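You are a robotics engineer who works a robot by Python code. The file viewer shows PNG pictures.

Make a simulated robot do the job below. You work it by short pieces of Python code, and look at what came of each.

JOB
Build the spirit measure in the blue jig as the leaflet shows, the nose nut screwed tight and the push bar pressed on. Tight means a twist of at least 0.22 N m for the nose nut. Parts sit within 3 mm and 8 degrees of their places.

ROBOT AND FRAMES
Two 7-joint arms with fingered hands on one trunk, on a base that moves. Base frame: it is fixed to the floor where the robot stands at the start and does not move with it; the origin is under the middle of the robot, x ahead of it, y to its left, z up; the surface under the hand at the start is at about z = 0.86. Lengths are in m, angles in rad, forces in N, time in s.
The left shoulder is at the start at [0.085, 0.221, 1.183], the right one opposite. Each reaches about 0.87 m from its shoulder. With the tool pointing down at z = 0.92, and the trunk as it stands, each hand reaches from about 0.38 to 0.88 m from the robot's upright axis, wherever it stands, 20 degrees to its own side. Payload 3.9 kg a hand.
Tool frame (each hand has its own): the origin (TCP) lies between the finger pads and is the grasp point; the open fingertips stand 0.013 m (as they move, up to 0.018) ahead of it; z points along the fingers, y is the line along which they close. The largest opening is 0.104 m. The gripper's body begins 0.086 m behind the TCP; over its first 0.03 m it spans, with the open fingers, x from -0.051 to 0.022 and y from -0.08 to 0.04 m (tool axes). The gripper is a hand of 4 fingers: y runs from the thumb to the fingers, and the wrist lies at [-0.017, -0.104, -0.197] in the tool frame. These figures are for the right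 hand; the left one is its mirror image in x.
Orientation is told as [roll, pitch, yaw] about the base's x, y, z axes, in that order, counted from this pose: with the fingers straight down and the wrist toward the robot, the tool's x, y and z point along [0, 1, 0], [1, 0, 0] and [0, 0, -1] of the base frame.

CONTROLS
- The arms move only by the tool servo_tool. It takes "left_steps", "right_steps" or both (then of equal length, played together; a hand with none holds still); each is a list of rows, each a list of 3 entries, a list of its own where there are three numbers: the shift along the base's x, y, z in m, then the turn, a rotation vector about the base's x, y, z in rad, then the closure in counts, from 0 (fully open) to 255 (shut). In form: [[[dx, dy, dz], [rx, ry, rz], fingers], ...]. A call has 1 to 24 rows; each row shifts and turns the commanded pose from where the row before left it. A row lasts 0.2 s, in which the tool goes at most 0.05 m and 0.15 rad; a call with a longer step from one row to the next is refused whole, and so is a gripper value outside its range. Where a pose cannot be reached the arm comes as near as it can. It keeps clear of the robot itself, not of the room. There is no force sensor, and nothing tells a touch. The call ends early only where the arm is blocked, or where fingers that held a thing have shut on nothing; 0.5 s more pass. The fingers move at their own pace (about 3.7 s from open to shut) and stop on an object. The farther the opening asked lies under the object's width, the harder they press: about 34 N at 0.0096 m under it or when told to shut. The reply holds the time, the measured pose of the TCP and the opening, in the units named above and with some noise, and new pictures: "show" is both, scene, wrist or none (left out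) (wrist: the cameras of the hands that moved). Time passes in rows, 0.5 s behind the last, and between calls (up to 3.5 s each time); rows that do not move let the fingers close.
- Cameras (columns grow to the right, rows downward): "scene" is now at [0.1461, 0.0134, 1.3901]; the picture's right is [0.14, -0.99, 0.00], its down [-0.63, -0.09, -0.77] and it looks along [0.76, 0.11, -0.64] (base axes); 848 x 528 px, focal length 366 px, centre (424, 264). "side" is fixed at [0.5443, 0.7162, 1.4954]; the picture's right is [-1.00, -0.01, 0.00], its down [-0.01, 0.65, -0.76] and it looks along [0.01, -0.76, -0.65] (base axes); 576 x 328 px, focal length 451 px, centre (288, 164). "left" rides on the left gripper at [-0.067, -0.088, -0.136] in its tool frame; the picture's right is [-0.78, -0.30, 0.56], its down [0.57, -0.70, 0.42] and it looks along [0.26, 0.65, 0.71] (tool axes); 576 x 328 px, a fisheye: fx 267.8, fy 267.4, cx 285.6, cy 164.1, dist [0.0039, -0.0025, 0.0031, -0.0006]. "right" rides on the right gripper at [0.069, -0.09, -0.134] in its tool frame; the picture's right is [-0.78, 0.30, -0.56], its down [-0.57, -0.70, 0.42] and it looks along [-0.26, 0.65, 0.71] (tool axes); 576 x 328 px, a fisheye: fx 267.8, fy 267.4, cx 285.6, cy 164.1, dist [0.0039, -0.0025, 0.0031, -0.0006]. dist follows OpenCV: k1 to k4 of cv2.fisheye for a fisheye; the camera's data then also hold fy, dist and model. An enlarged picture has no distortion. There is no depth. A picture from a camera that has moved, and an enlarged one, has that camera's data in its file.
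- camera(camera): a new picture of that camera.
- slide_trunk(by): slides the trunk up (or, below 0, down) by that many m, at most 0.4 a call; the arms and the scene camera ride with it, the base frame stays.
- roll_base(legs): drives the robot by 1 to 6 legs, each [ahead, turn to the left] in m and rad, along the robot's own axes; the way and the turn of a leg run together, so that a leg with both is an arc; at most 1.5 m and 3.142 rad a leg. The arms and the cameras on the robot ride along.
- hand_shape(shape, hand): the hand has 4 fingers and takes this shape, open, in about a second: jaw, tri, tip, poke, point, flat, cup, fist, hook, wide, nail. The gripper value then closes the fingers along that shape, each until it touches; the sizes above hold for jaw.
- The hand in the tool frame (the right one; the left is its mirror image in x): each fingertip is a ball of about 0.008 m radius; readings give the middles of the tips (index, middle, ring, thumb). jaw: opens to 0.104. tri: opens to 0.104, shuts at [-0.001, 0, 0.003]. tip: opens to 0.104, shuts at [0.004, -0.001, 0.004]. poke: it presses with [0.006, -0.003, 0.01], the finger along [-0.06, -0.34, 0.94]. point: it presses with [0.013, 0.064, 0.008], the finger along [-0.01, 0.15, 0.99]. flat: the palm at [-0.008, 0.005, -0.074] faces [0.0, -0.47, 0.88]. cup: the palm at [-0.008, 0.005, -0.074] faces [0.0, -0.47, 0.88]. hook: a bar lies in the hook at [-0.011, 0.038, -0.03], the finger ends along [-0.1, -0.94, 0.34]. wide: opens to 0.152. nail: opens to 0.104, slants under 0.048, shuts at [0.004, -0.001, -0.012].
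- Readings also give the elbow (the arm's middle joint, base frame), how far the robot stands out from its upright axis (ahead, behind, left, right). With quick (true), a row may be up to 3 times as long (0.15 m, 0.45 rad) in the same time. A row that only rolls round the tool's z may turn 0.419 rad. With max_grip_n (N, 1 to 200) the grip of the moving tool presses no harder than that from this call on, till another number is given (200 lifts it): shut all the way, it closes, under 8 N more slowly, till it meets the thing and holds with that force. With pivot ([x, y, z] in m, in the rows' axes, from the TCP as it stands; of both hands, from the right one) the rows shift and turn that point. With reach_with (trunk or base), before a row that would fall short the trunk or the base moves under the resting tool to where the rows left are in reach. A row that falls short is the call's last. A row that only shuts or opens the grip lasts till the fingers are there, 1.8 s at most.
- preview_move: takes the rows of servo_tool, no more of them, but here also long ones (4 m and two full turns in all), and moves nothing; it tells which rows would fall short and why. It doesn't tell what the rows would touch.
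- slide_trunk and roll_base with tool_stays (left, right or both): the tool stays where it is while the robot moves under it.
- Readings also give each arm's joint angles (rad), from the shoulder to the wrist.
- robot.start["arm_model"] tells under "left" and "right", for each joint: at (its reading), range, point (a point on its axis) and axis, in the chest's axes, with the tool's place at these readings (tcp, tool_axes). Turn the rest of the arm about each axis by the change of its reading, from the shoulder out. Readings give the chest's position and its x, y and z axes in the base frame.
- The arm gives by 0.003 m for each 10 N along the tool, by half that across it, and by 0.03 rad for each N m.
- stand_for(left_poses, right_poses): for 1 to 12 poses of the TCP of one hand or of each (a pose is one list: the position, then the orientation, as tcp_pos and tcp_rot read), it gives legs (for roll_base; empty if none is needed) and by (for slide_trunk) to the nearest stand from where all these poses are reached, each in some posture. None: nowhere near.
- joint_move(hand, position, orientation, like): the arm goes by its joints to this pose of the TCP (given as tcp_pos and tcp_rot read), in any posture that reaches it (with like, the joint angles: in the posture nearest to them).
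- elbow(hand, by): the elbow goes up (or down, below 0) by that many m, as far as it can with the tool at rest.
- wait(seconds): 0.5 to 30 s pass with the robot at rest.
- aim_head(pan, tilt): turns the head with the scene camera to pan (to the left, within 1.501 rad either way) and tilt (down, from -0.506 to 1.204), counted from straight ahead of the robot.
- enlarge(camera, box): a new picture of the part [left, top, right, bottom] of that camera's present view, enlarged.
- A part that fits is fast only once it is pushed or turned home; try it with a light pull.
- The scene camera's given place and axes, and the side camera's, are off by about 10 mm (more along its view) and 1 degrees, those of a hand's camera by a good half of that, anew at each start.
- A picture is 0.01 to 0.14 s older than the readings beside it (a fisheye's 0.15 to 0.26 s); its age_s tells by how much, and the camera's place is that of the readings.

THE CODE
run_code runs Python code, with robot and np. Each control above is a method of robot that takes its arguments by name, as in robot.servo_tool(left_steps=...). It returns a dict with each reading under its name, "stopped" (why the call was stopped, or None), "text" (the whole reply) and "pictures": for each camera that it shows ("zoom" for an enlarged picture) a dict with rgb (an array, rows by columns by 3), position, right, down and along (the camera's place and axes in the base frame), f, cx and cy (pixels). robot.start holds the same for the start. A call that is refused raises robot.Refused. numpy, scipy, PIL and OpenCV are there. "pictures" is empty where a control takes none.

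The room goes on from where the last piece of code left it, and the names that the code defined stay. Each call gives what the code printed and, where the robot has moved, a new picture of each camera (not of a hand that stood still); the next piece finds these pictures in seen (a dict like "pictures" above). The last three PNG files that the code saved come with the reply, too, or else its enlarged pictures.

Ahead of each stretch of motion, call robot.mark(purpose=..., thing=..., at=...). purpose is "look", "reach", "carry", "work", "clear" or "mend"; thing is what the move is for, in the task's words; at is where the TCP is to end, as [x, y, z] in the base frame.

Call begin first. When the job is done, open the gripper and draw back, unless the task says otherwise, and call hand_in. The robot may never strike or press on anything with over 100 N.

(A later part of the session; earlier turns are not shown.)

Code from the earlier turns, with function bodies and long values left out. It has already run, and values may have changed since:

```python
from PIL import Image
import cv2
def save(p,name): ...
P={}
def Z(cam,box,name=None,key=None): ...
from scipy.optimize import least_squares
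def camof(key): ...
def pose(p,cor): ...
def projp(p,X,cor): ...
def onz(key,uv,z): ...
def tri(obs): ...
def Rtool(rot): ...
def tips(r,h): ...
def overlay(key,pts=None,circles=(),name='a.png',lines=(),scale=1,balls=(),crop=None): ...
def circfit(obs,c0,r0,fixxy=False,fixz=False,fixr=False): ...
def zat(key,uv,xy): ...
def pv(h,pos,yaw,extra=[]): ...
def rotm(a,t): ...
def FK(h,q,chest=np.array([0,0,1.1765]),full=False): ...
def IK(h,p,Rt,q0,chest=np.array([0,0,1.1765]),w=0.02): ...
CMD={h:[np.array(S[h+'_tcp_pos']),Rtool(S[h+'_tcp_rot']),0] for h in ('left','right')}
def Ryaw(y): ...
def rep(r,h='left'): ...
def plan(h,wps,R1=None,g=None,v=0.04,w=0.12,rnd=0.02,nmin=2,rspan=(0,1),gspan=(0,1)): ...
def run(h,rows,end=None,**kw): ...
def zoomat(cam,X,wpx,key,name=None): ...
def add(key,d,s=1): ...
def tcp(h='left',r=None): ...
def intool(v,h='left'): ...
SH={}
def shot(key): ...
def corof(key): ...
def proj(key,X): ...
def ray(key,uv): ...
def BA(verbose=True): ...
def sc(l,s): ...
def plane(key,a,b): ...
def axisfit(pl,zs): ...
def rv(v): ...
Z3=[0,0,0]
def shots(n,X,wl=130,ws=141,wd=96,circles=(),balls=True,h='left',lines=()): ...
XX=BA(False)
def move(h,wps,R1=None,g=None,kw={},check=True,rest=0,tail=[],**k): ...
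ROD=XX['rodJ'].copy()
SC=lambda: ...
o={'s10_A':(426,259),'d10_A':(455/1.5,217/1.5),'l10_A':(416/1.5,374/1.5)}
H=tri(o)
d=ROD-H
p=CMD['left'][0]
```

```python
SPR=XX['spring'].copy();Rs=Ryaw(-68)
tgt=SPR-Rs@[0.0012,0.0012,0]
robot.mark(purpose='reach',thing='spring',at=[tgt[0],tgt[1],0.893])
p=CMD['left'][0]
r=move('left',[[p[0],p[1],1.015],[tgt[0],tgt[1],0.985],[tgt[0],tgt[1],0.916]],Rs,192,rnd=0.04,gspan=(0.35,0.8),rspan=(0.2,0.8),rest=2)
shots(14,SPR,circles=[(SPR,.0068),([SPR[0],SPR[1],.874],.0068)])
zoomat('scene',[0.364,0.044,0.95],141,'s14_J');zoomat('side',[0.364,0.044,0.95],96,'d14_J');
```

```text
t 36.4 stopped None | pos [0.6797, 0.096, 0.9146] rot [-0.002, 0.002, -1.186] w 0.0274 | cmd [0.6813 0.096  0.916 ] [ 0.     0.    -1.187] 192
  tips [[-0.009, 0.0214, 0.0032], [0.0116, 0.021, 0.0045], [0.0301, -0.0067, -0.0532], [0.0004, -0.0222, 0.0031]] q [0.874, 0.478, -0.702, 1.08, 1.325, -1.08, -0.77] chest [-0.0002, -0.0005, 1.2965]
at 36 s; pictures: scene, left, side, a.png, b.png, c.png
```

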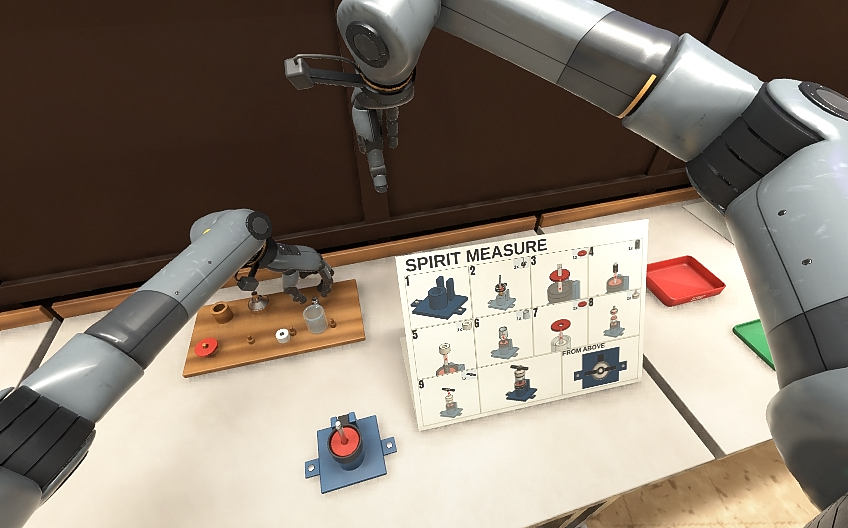

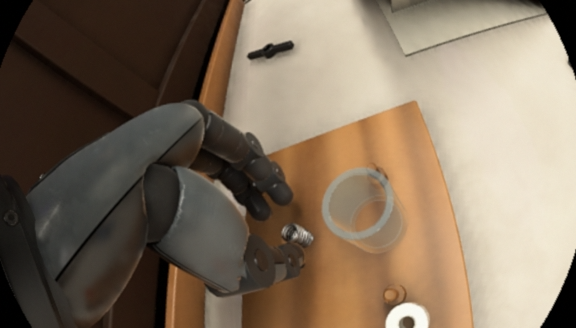

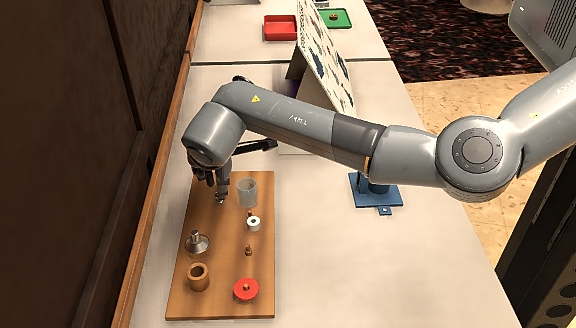

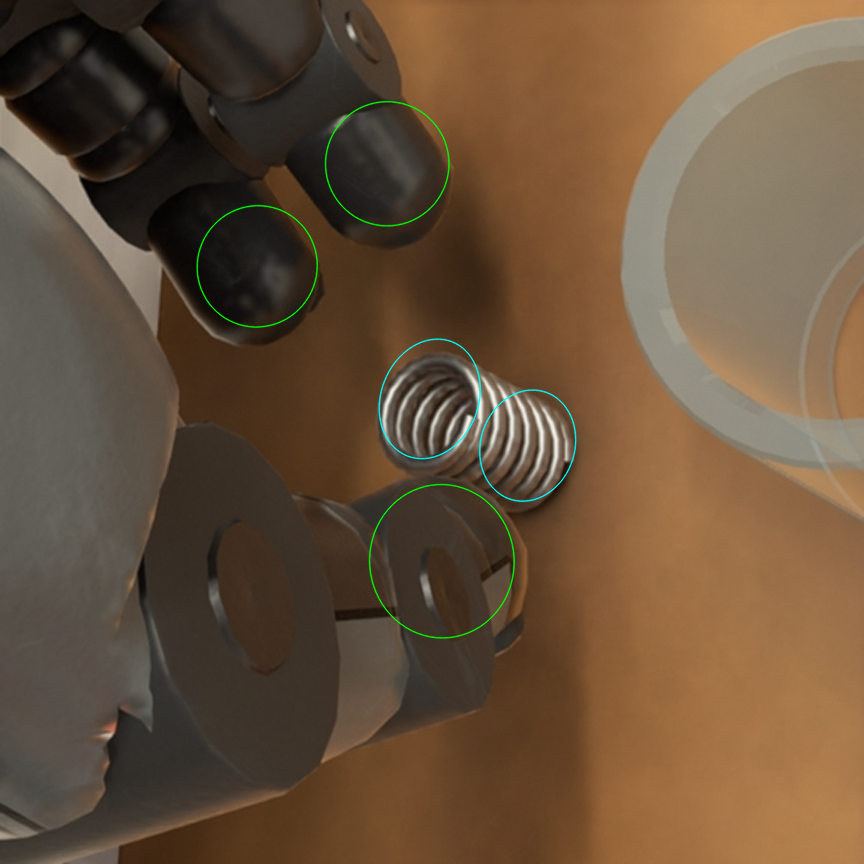

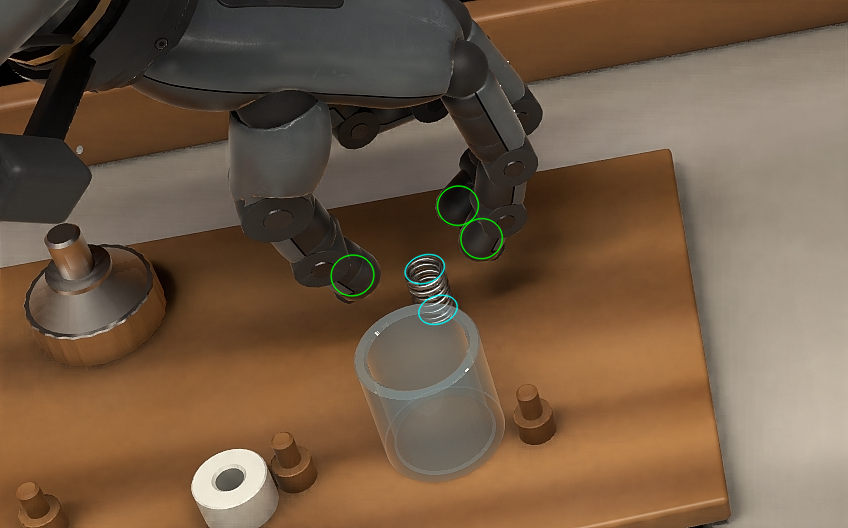

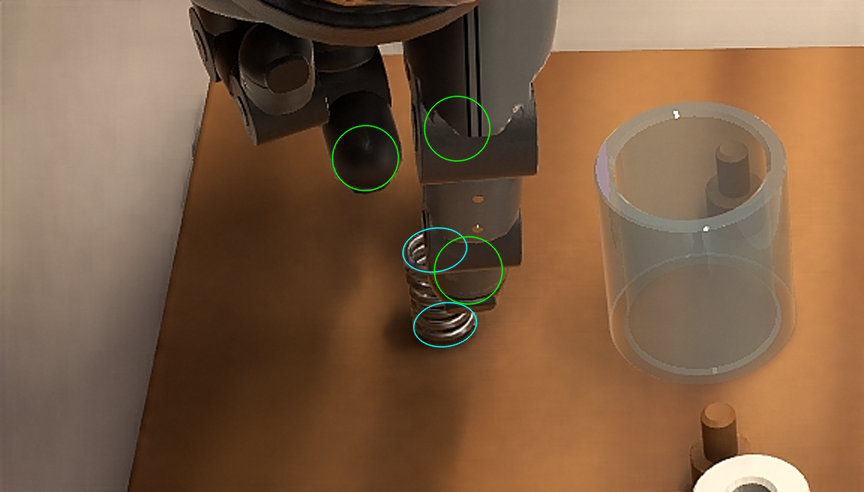

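```python
zoomat('left',[0.741,-0.187,0.87],96,'l14_bar')
p=CMD['left'][0]
r=move('left',[[p[0]+0.0005,p[1]+0.0008,0.8945]],v=0.008,rest=1,tail=[255],kw=dict(max_grip_n=5))
shots(15,SPR,circles=[(SPR,.0068),([SPR[0],SPR[1],.874],.0068)],balls=False)
```

```text
t 39.2 stopped None | pos [0.6812, 0.0973, 0.894] rot [-0.002, 0.002, -1.186] w 0.0067 | cmd [0.6818 0.0968 0.8945] [ 0.     0.    -1.187] 255
  tips [[-0.0076, 0.0098, 0.0044], [0.0107, 0.009, 0.0043], [0.0304, -0.0079, -0.0577], [0.0, -0.0121, 0.003]] q [0.873, 0.445, -0.707, 1.009, 1.33, -1.051, -0.822] chest [-0.0003, -0.0005, 1.2965]
at 39 s; pictures: scene, left, side, a.png, b.png, c.png
```

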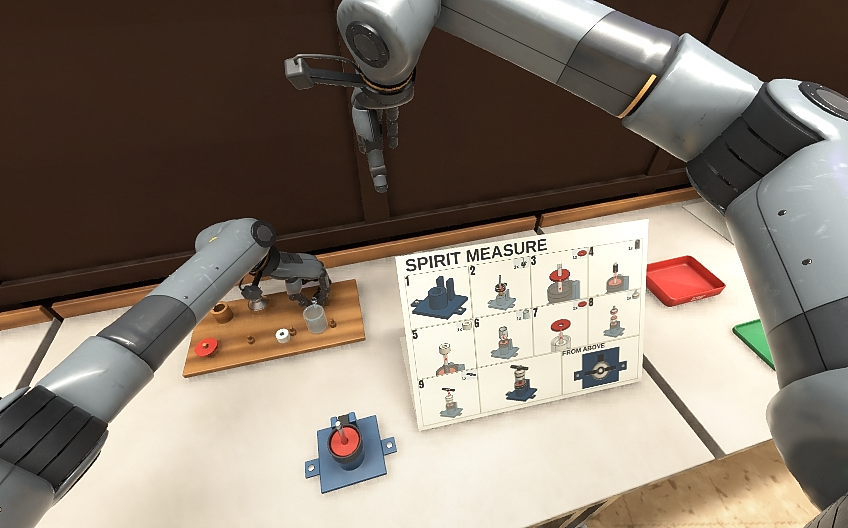

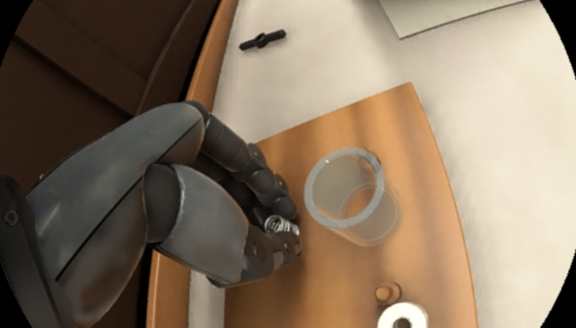

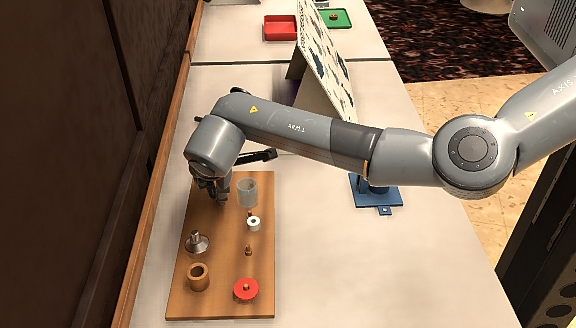

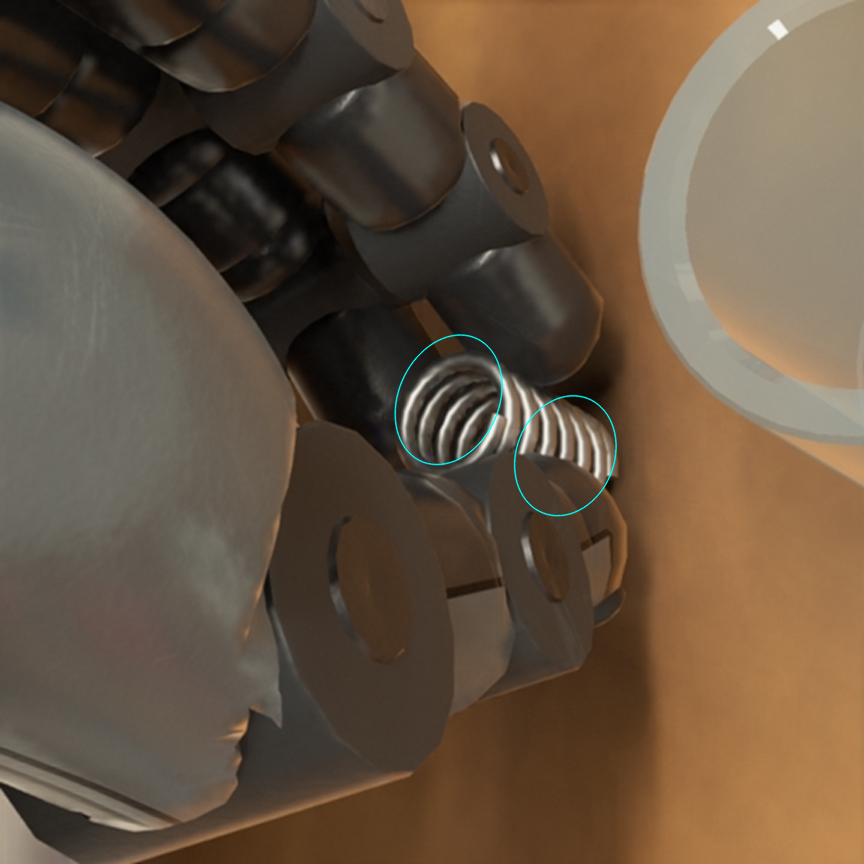

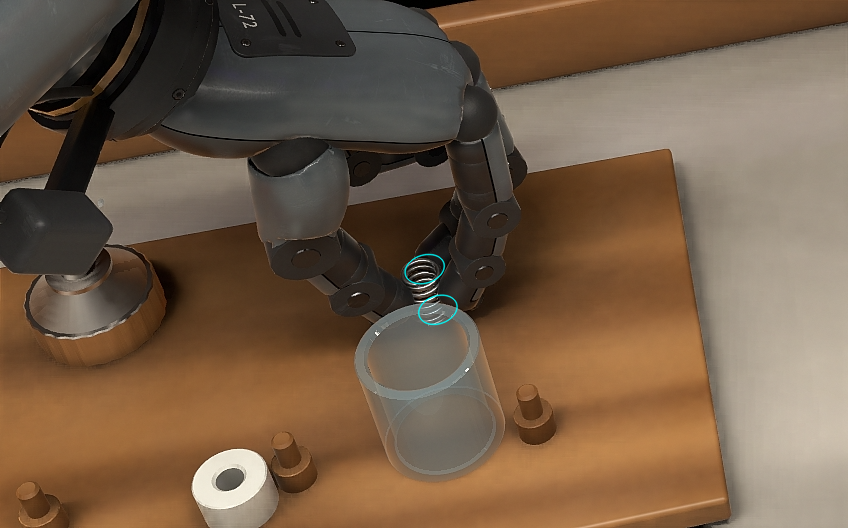

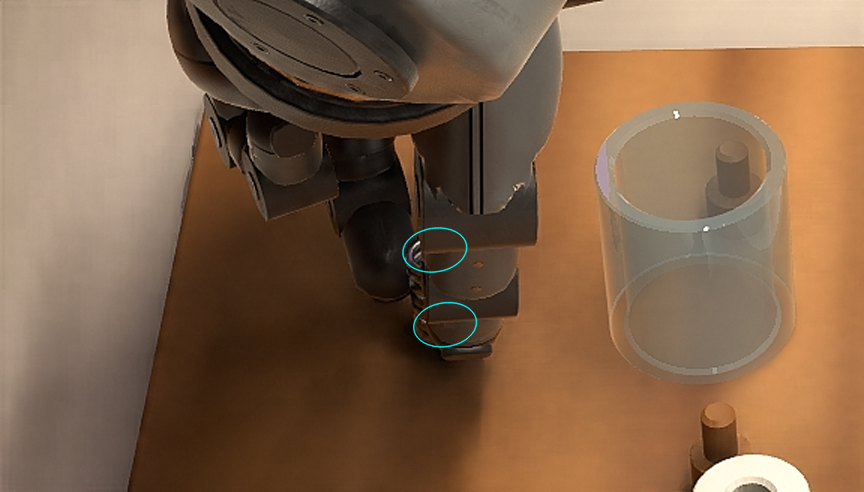

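```python
robot.mark(purpose='carry',thing='spring',at=[0.3626,0.046,1.016])
p=CMD['left'][0]
r=move('left',[[p[0],p[1],0.99],[0.46,0.065,1.038],[0.3630,0.0465,1.038],[0.3630,0.0465,1.017]],Ryaw(-82),rnd=0.04,rest=2,v=0.035,rspan=(0.2,0.75))
SC=lambda: [(intool([.001,0,-.0027]),.0068),(intool([.001,0,.02]),.0068),(ROD,.003),([ROD[0],ROD[1],.931],.0247)]
shots(16,ROD+[0,0,0.005],circles=SC(),balls=False)
```

```text
t 42.9 stopped None | pos [0.3617, 0.0472, 1.0165] rot [0.004, 0.001, -1.431] w 0.0061 | cmd [0.363  0.0465 1.017 ] [ 0.     0.    -1.431] 255
  tips [[-0.0076, 0.0098, 0.0044], [0.0107, 0.009, 0.0043], [0.0301, -0.0063, -0.0628], [0.0, -0.0121, 0.003]] q [0.204, 0.745, -0.565, 2.501, 1.028, -1.424, -0.267] chest [-0.0, -0.0002, 1.2969]
at 43 s; pictures: scene, left, side, a.png, b.png, c.png
```

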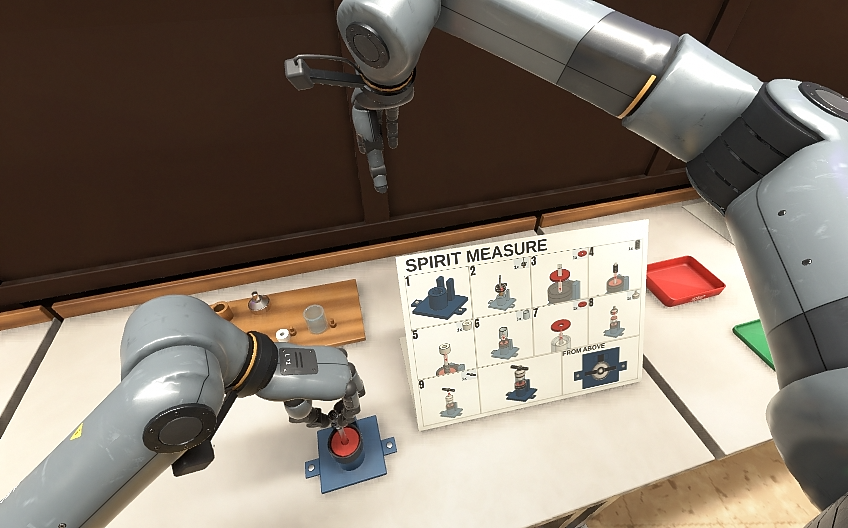

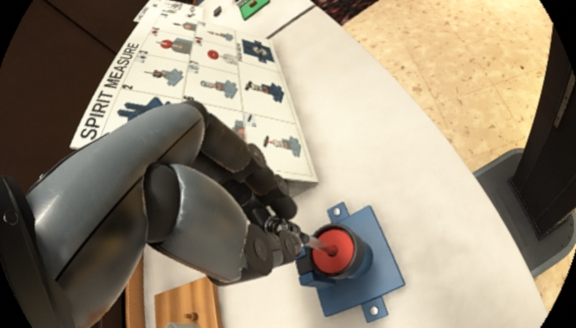

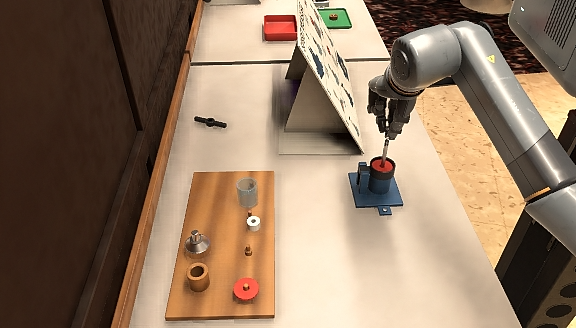

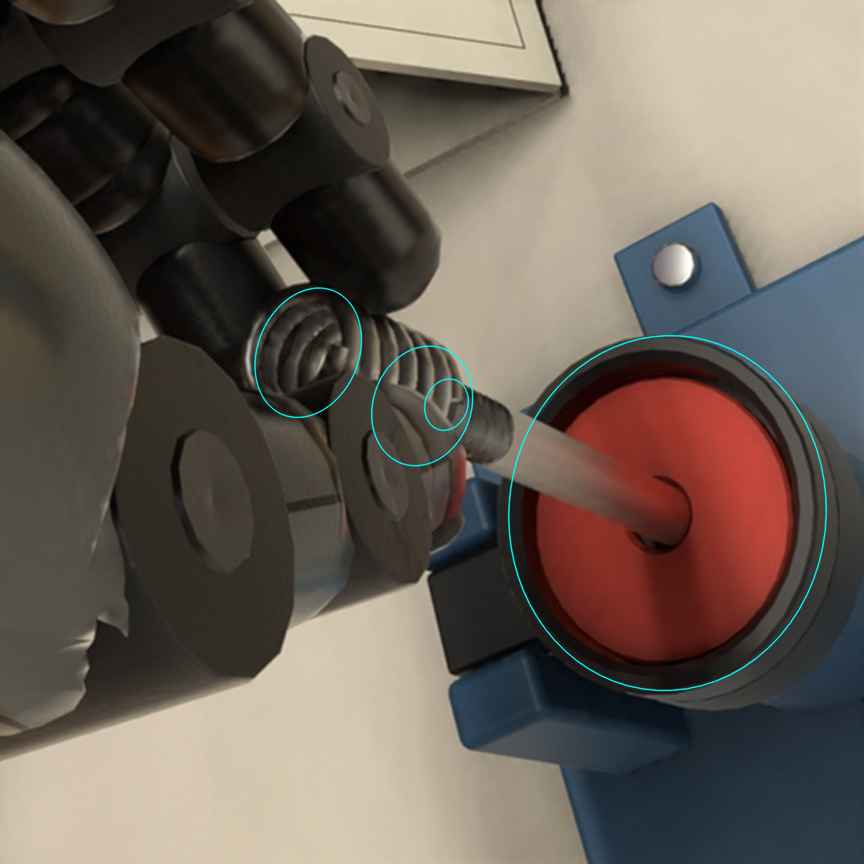

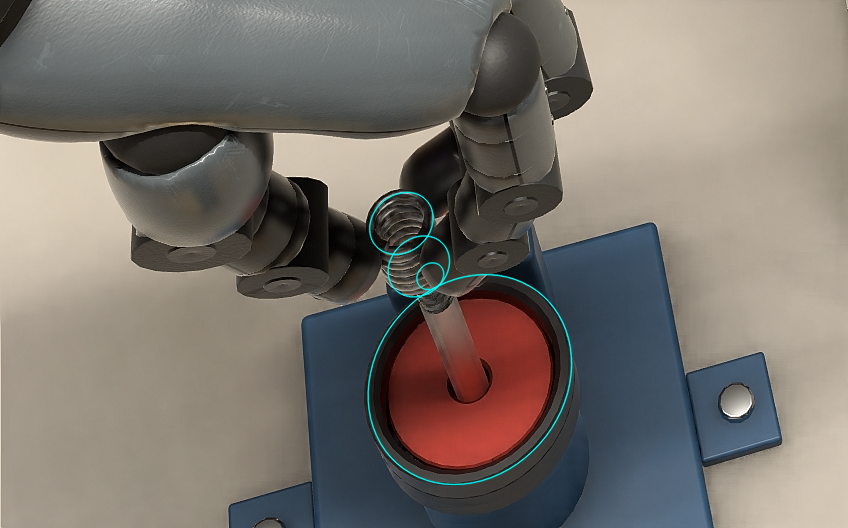

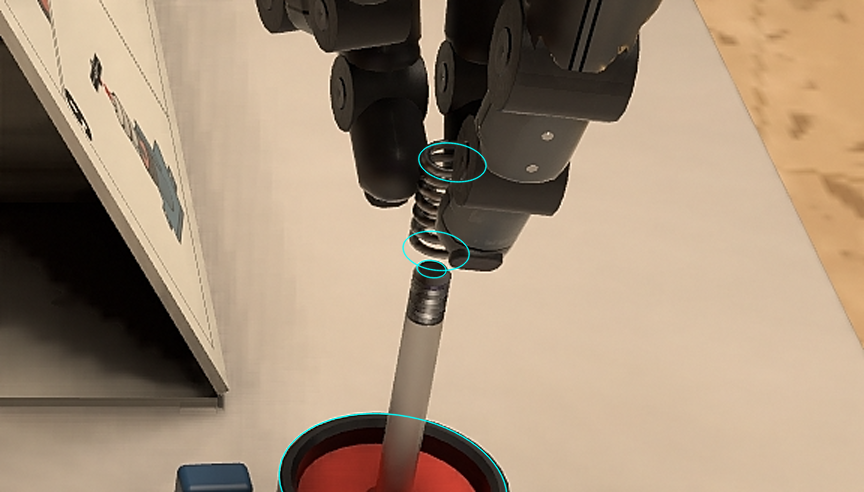

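```python
def crop(key,X,half,s,name=None,gam=0.6,**k):
    u=proj(key,X);b=[int(u[0]-half),int(u[1]-half),int(u[0]-half)+2*half,int(u[1]-half)+2*half]
    b[0]=max(b[0],0);b[1]=max(b[1],0)
    o=P[key]['rgb'];P[key]['rgb']=(255*(o/255.)**gam).astype(np.uint8)
    im=overlay(key,name=None,scale=s,crop=b,**k);P[key]['rgb']=o
    CR[key]=(b[0],b[1],s)
    if name: Image.fromarray(im).save(name)
    return im
CR={}
def un(key,l): 
    x,y,s=CR[key];return [(x+u/s,y+v/s) for u,v in l]
X=ROD+[0,0,0.012]
crop('l16_A',X,130,3,'a.png');crop('s16_A',X,80,5,'b.png');crop('d16_A',X,65,6,'c.png');
```

```text
at 43 s; pictures: a.png, b.png, c.png
```

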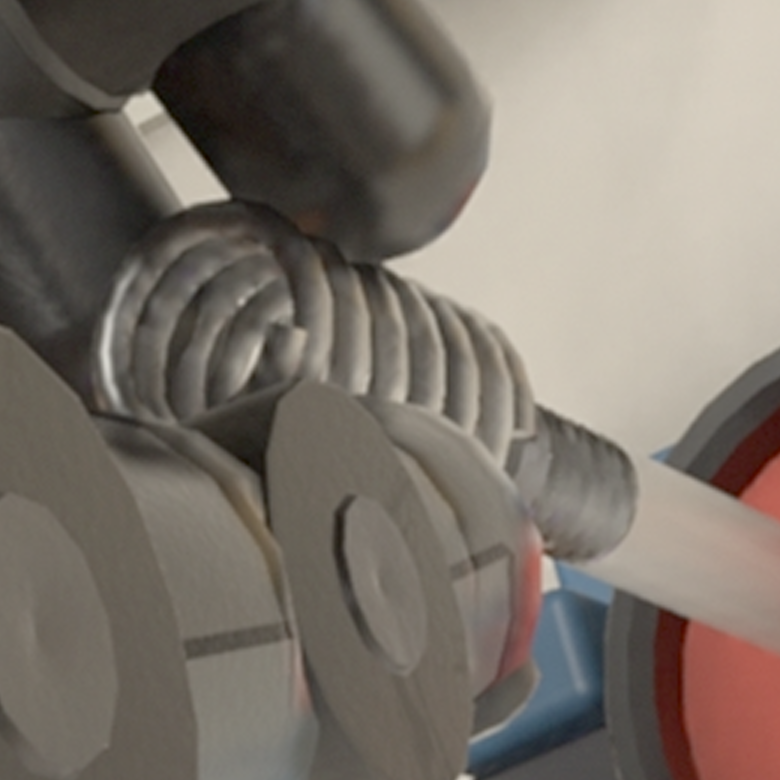

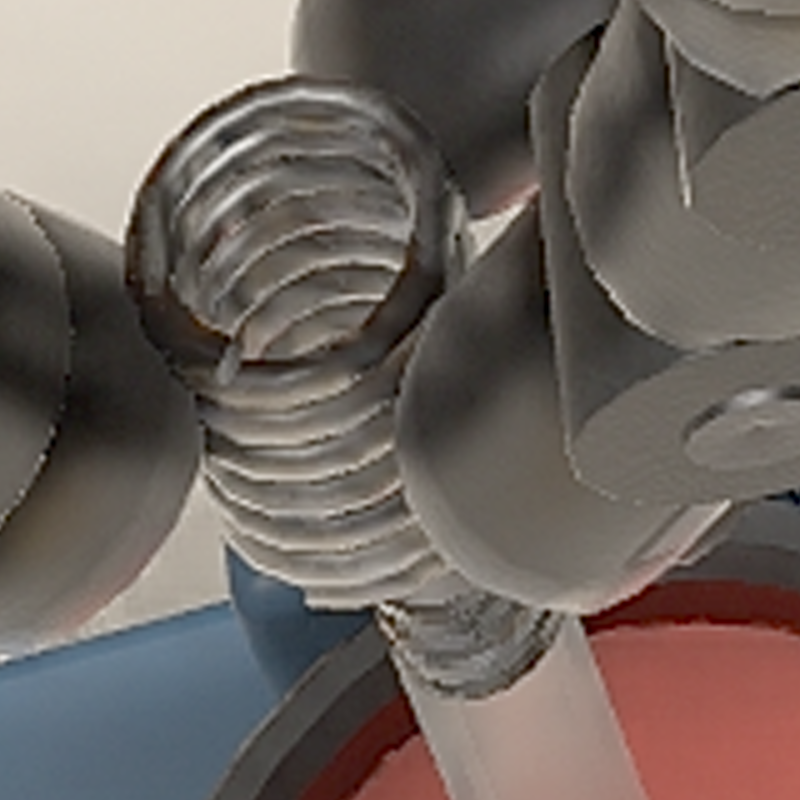

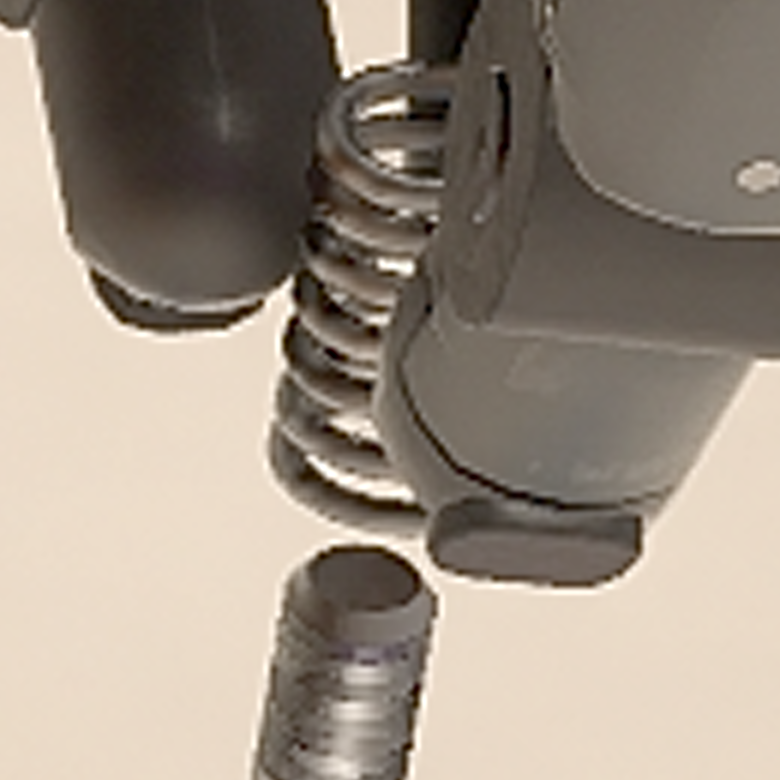

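```python
def cylfit(sil,c0,R,pts={},tilt_sig=0.1,Rsig=1e-4):
    c0=np.array(c0,float)
    def res(x):
        c=np.r_[x[:2],c0[2]];a=np.r_[x[2:4],1.];a/=np.linalg.norm(a);r=[]
        for k,uvs in sil.items():
            for uv in uvs:
                t,d=ray(k,uv);n=np.cross(a,d);n/=np.linalg.norm(n);r.append((abs((t-c)@n)-x[4])/0.0002)
        for k,uvs in pts.items():
            for uv in uvs:
                t,d=ray(k,uv);n=np.cross(a,d);n/=np.linalg.norm(n);r.append(((t-c)@n)/0.0002)
        return r+[x[2]/tilt_sig,x[3]/tilt_sig,(x[4]-R)/Rsig]
    o=least_squares(res,[c0[0],c0[1],0,0,R],x_scale=0.01);return o.x,(o.fun*0.2).round(2)
print(cylfit({'l16_A':un('l16_A',[(640,455),(575,562)]),'s16_A':un('s16_A',[(400,680),(580,620),(445,790),(650,795)]),'d16_A':un('d16_A',[(280,600),(437,610)])},ROD,0.004,tilt_sig=0.003))
print(cylfit({'l16_A':un('l16_A',[(275,208),(410,278),(480,313)]),'s16_A':un('s16_A',[(131,305),(205,485),(224,535)]),'d16_A':un('d16_A',[(316,130),(294,290),(270,450)])},[ROD[0],ROD[1],0.997],0.0068,pts={'s16_A':un('s16_A',[(290,235)]),'l16_A':un('l16_A',[(213,325)])}))
print(tri({'s16_A':un('s16_A',[(290,235)])[0],'l16_A':un('l16_A',[(213,325)])[0]}))
```

```text
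(array([ 0.3628,  0.0465, -0.0017,  0.0018,  0.004 ]), array([-0.49, -0.04, -0.03,  0.22,  0.05,  0.27, -0.22,  0.25, -0.11,  0.12,  0.  ]))
(array([ 0.3618,  0.0478,  0.0157, -0.0116,  0.0069]), array([-0.01, -0.03,  0.02,  0.12, -0.01,  0.02,  0.11,  0.  , -0.01, -0.02, -0.12,  0.03, -0.02,  0.11]))
[0.3622 0.0475 1.0212]
at 43 s; pictures: none, as the robot has not moved
```

```python
robot.mark(purpose='carry',thing='spring',at=[0.3627,0.0456,0.947])
want=np.array([0.3627,0.0456])
r=move('left',[[0.3635,0.0454,1.0115]],v=0.003)
e=want-tcp()[0][:2];print(e)
if np.linalg.norm(e)<0.0012:
    p=CMD['left'][0]
    r=move('left',[p+[*(0.6*e),-0.002],p+[*(0.6*e),-0.016]],v=0.004,rnd=0.001,rest=1)
shots(17,ROD,circles=SC(),balls=False)
```

```text
t 43.6 stopped None | pos [0.3608, 0.0452, 1.0117] rot [0.004, 0.002, -1.431] w 0.0061 | cmd [0.3635 0.0454 1.0115] [ 0.     0.    -1.431] 255
  tips [[-0.0076, 0.0098, 0.0044], [0.0107, 0.009, 0.0043], [0.0301, -0.0063, -0.0628], [0.0, -0.0121, 0.003]] q [0.199, 0.745, -0.579, 2.492, 1.014, -1.412, -0.274] chest [-0.0004, -0.0004, 1.2969]
[0.0019 0.0004]
at 44 s; pictures: scene, left, side, a.png, b.png, c.png
```

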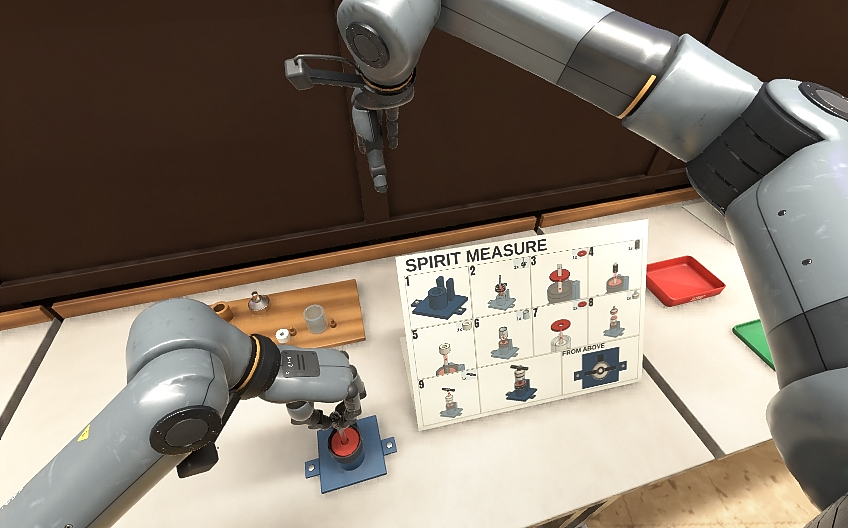

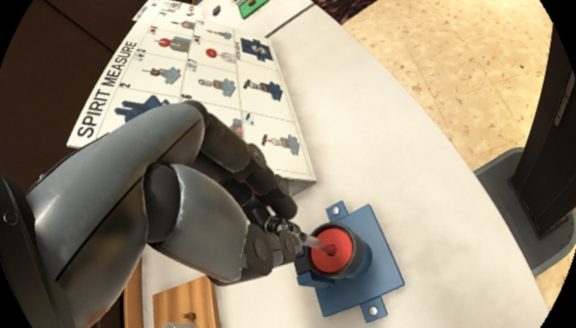

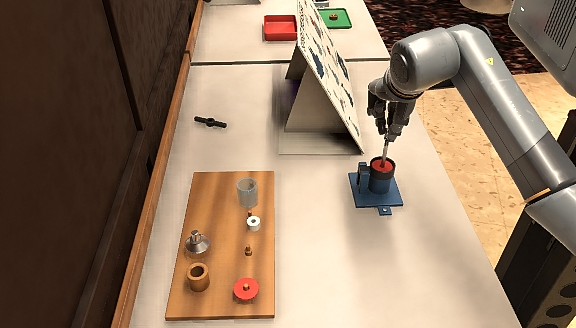

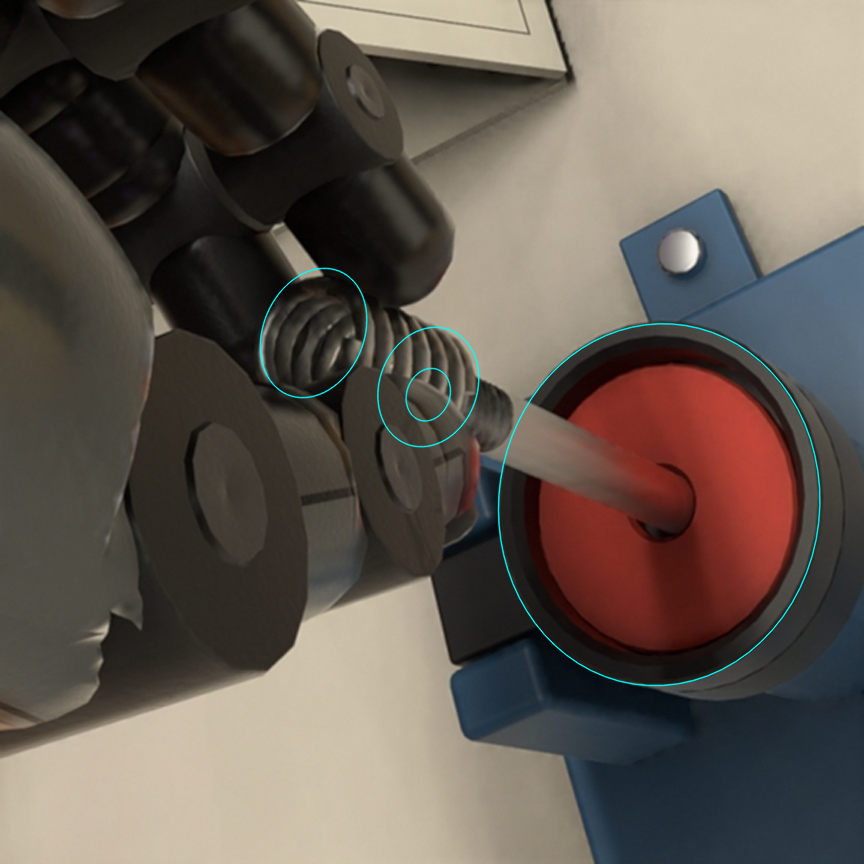

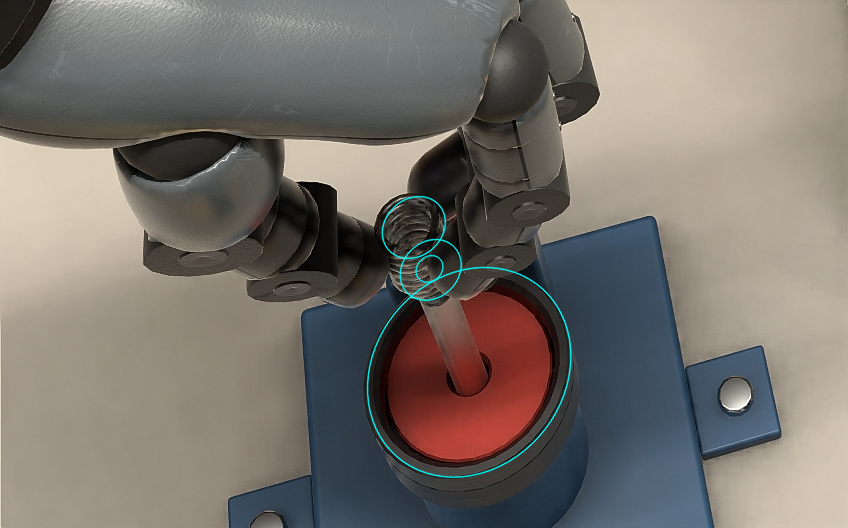

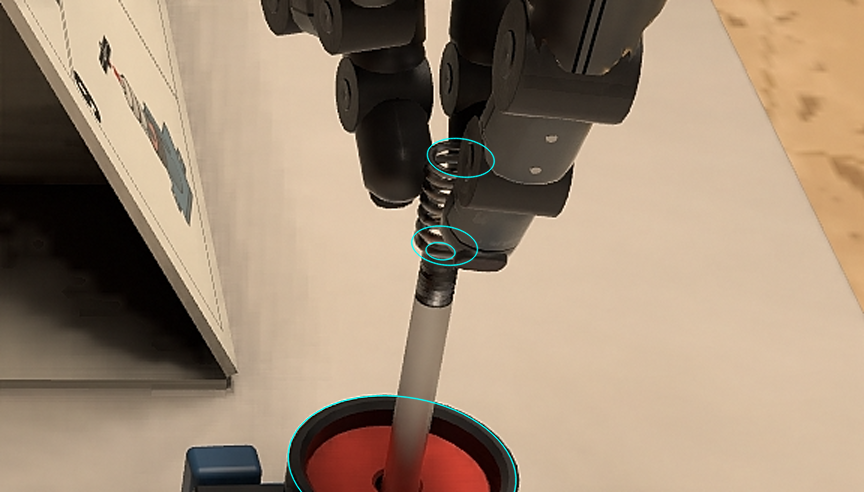

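```python
def track(k0,k1,X0,X1=None,half=25,srch=30):
    X1=X0 if X1 is None else X1
    g=lambda k: np.sqrt(cv2.cvtColor(P[k]['rgb'],cv2.COLOR_RGB2GRAY).astype(np.float32))
    u0=proj(k0,X0);u1=proj(k1,X1)
    T=cv2.getRectSubPix(g(k0),(2*half+1,2*half+1),tuple(map(float,u0-0.5)));I=cv2.getRectSubPix(g(k1),(2*(half+srch)+1,)*2,tuple(map(float,u1-0.5)))
    M=cv2.matchTemplate(I,T,cv2.TM_CCOEFF_NORMED);j,i=np.unravel_index(M[1:-1,1:-1].argmax(),(M.shape[0]-2,M.shape[1]-2));j+=1;i+=1
    f=lambda a,b,c:0.5*(a-c)/(a-2*b+c)
    return u1+[i-srch+f(*M[j,i-1:i+2]),j-srch+f(*M[j-1:j+2,i])],M[j,i]
def reg(key):
    "tie a scene enlargement to the jig's right bolt"
    s=shot(key);SH[s]=np.zeros(6)
    u,q=track('s7_J',key,XX['bolt2'],half=30,srch=15)
    e=u-proj(key,XX['bolt2']);p=P[key];dep=(XX['bolt2']-p['position'])@p['along']
    if q>0.8: SH[s][:2]=-e*dep/p['f']
    return e.round(1),round(float(q),2)
def shift(n0,n1,X0,guess=np.zeros(3),half=25):
    o={}
    for c in 'sd':
        u,q=track(f'{c}{n0}_A',f'{c}{n1}_A',X0,X0+guess,half=half);o[f'{c}{n1}_A']=u;print(c,round(float(q),2),end=' ')
    X=tri(o);print({k:(proj(k,X)-u).round(1) for k,u in o.items()});return X-X0
print(reg('s16_A'),reg('s17_A'))
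print(shift(16,17,np.array([0.362,0.0476,1.016]),np.array([0,-0.001,-0.005])))
print(cylfit({'s16_A':un('s16_A',[(400,680),(580,620),(445,790),(650,795)]),'d16_A':un('d16_A',[(280,600),(437,610)])},ROD,0.004,tilt_sig=0.003))
print(cylfit({'s16_A':un('s16_A',[(131,305),(205,485),(224,535)]),'d16_A':un('d16_A',[(316,130),(294,290),(270,450)])},[ROD[0],ROD[1],0.997],0.0069,pts={'s16_A':un('s16_A',[(290,235)])}))
X=ROD+[0,0,0.008]
crop('l17_A',X,130,3,'a.png');crop('s17_A',X,80,5,'b.png');crop('d17_A',X,65,6,'c.png');
```

```text
(array([0.1, 1.1]), 0.95) (array([0.1, 1.5]), 0.96)
s 0.76 d 0.82 {'s17_A': array([ 0.1, -0.2]), 'd17_A': array([0.1, 0.1])}
[-0.0001 -0.001  -0.0056]
(array([ 0.3624,  0.0462, -0.0001,  0.0003,  0.0041]), array([ 0.05,  0.03,  0.1 ,  0.11, -0.03, -0.04, -0.  ,  0.02,  0.11]))
(array([ 0.3617,  0.0476,  0.0225, -0.0057,  0.0069]), array([ 0.04, -0.02,  0.02,  0.02, -0.03,  0.01, -0.04,  0.05, -0.01,  0.02]))
at 44 s; pictures: a.png, b.png, c.png
```

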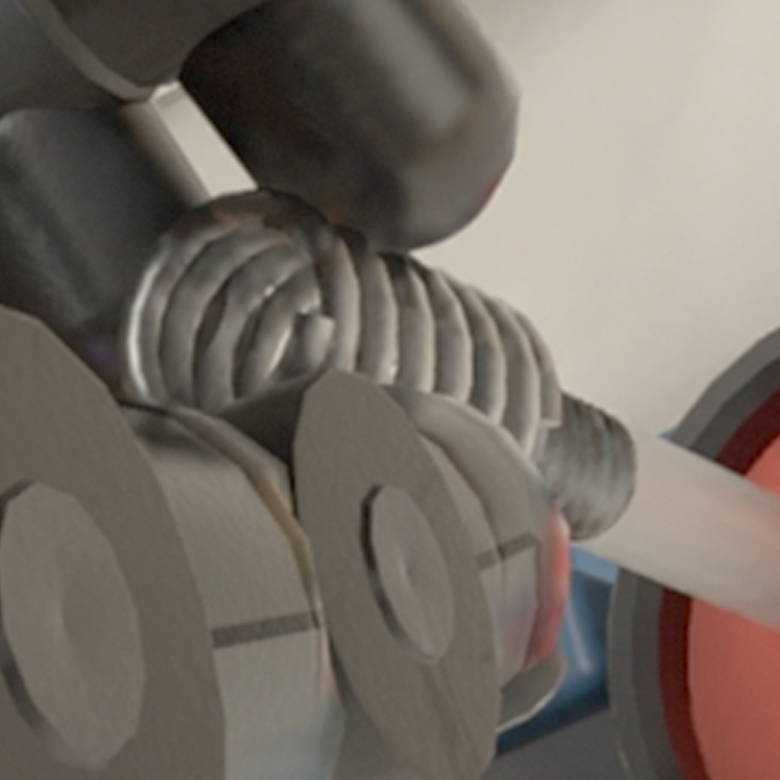

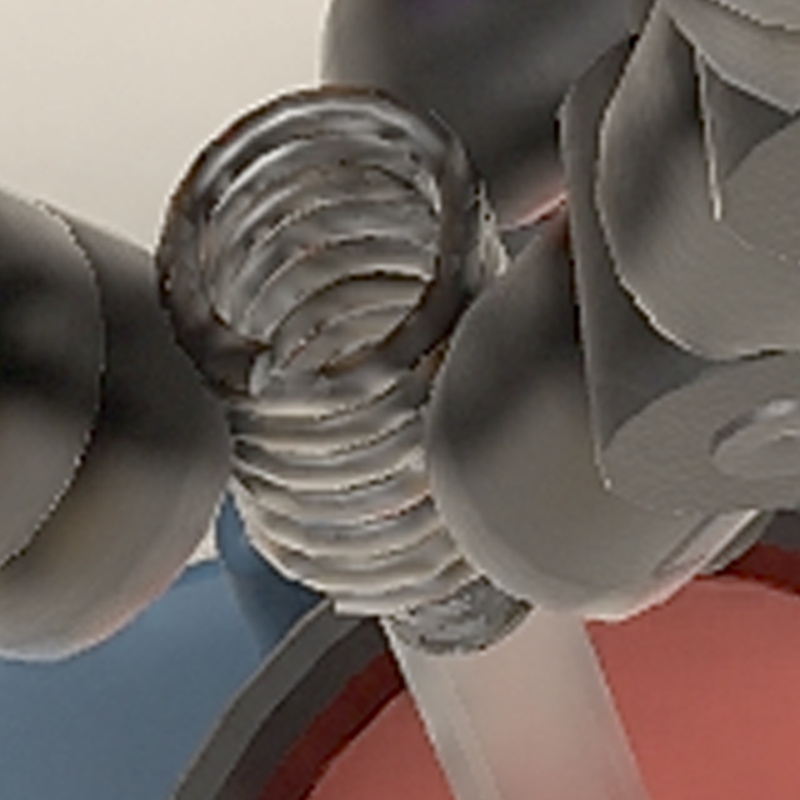

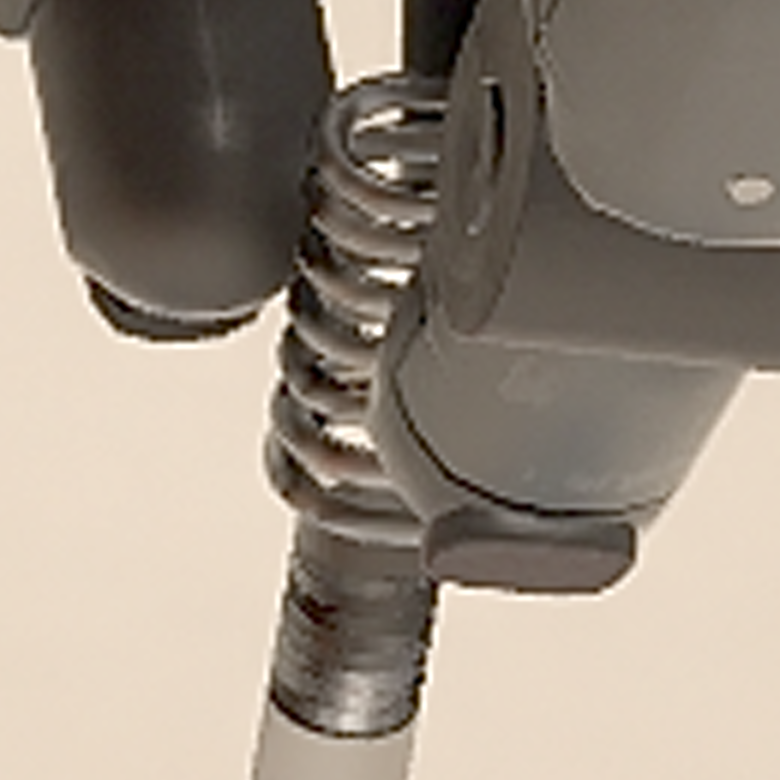

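```python
p=CMD['left'][0];e=[0.0006,-0.0003]
r=move('left',[p+[*e,-0.0015],p+[*e,-0.016]],v=0.004,rnd=0.001,rest=1)
shots(18,ROD,circles=[(ROD,.003)],balls=False)
print(reg('s18_A'));print(shift(17,18,np.array([0.362,0.0466,1.0104]),np.array([0.0006,0,-0.016])))
```

```text
t 45.1 stopped None | pos [0.3634, 0.0458, 0.9943] rot [0.003, 0.002, -1.431] w 0.0061 | cmd [0.3641 0.0451 0.9955] [ 0.     0.    -1.431] 255
  tips [[-0.0076, 0.0098, 0.0044], [0.0107, 0.009, 0.0043], [0.0301, -0.0063, -0.0628], [0.0, -0.0121, 0.003]] q [0.182, 0.744, -0.606, 2.464, 0.986, -1.379, -0.3] chest [-0.0004, -0.0005, 1.2969]
(array([0. , 1.1]), 0.96)
s 0.53 d 0.74 {'s18_A': array([-0.,  0.]), 'd18_A': array([-0., -0.])}
[ 0.0013 -0.0009 -0.0159]
at 45 s; pictures: scene, left, side, a.png, b.png, c.png
```

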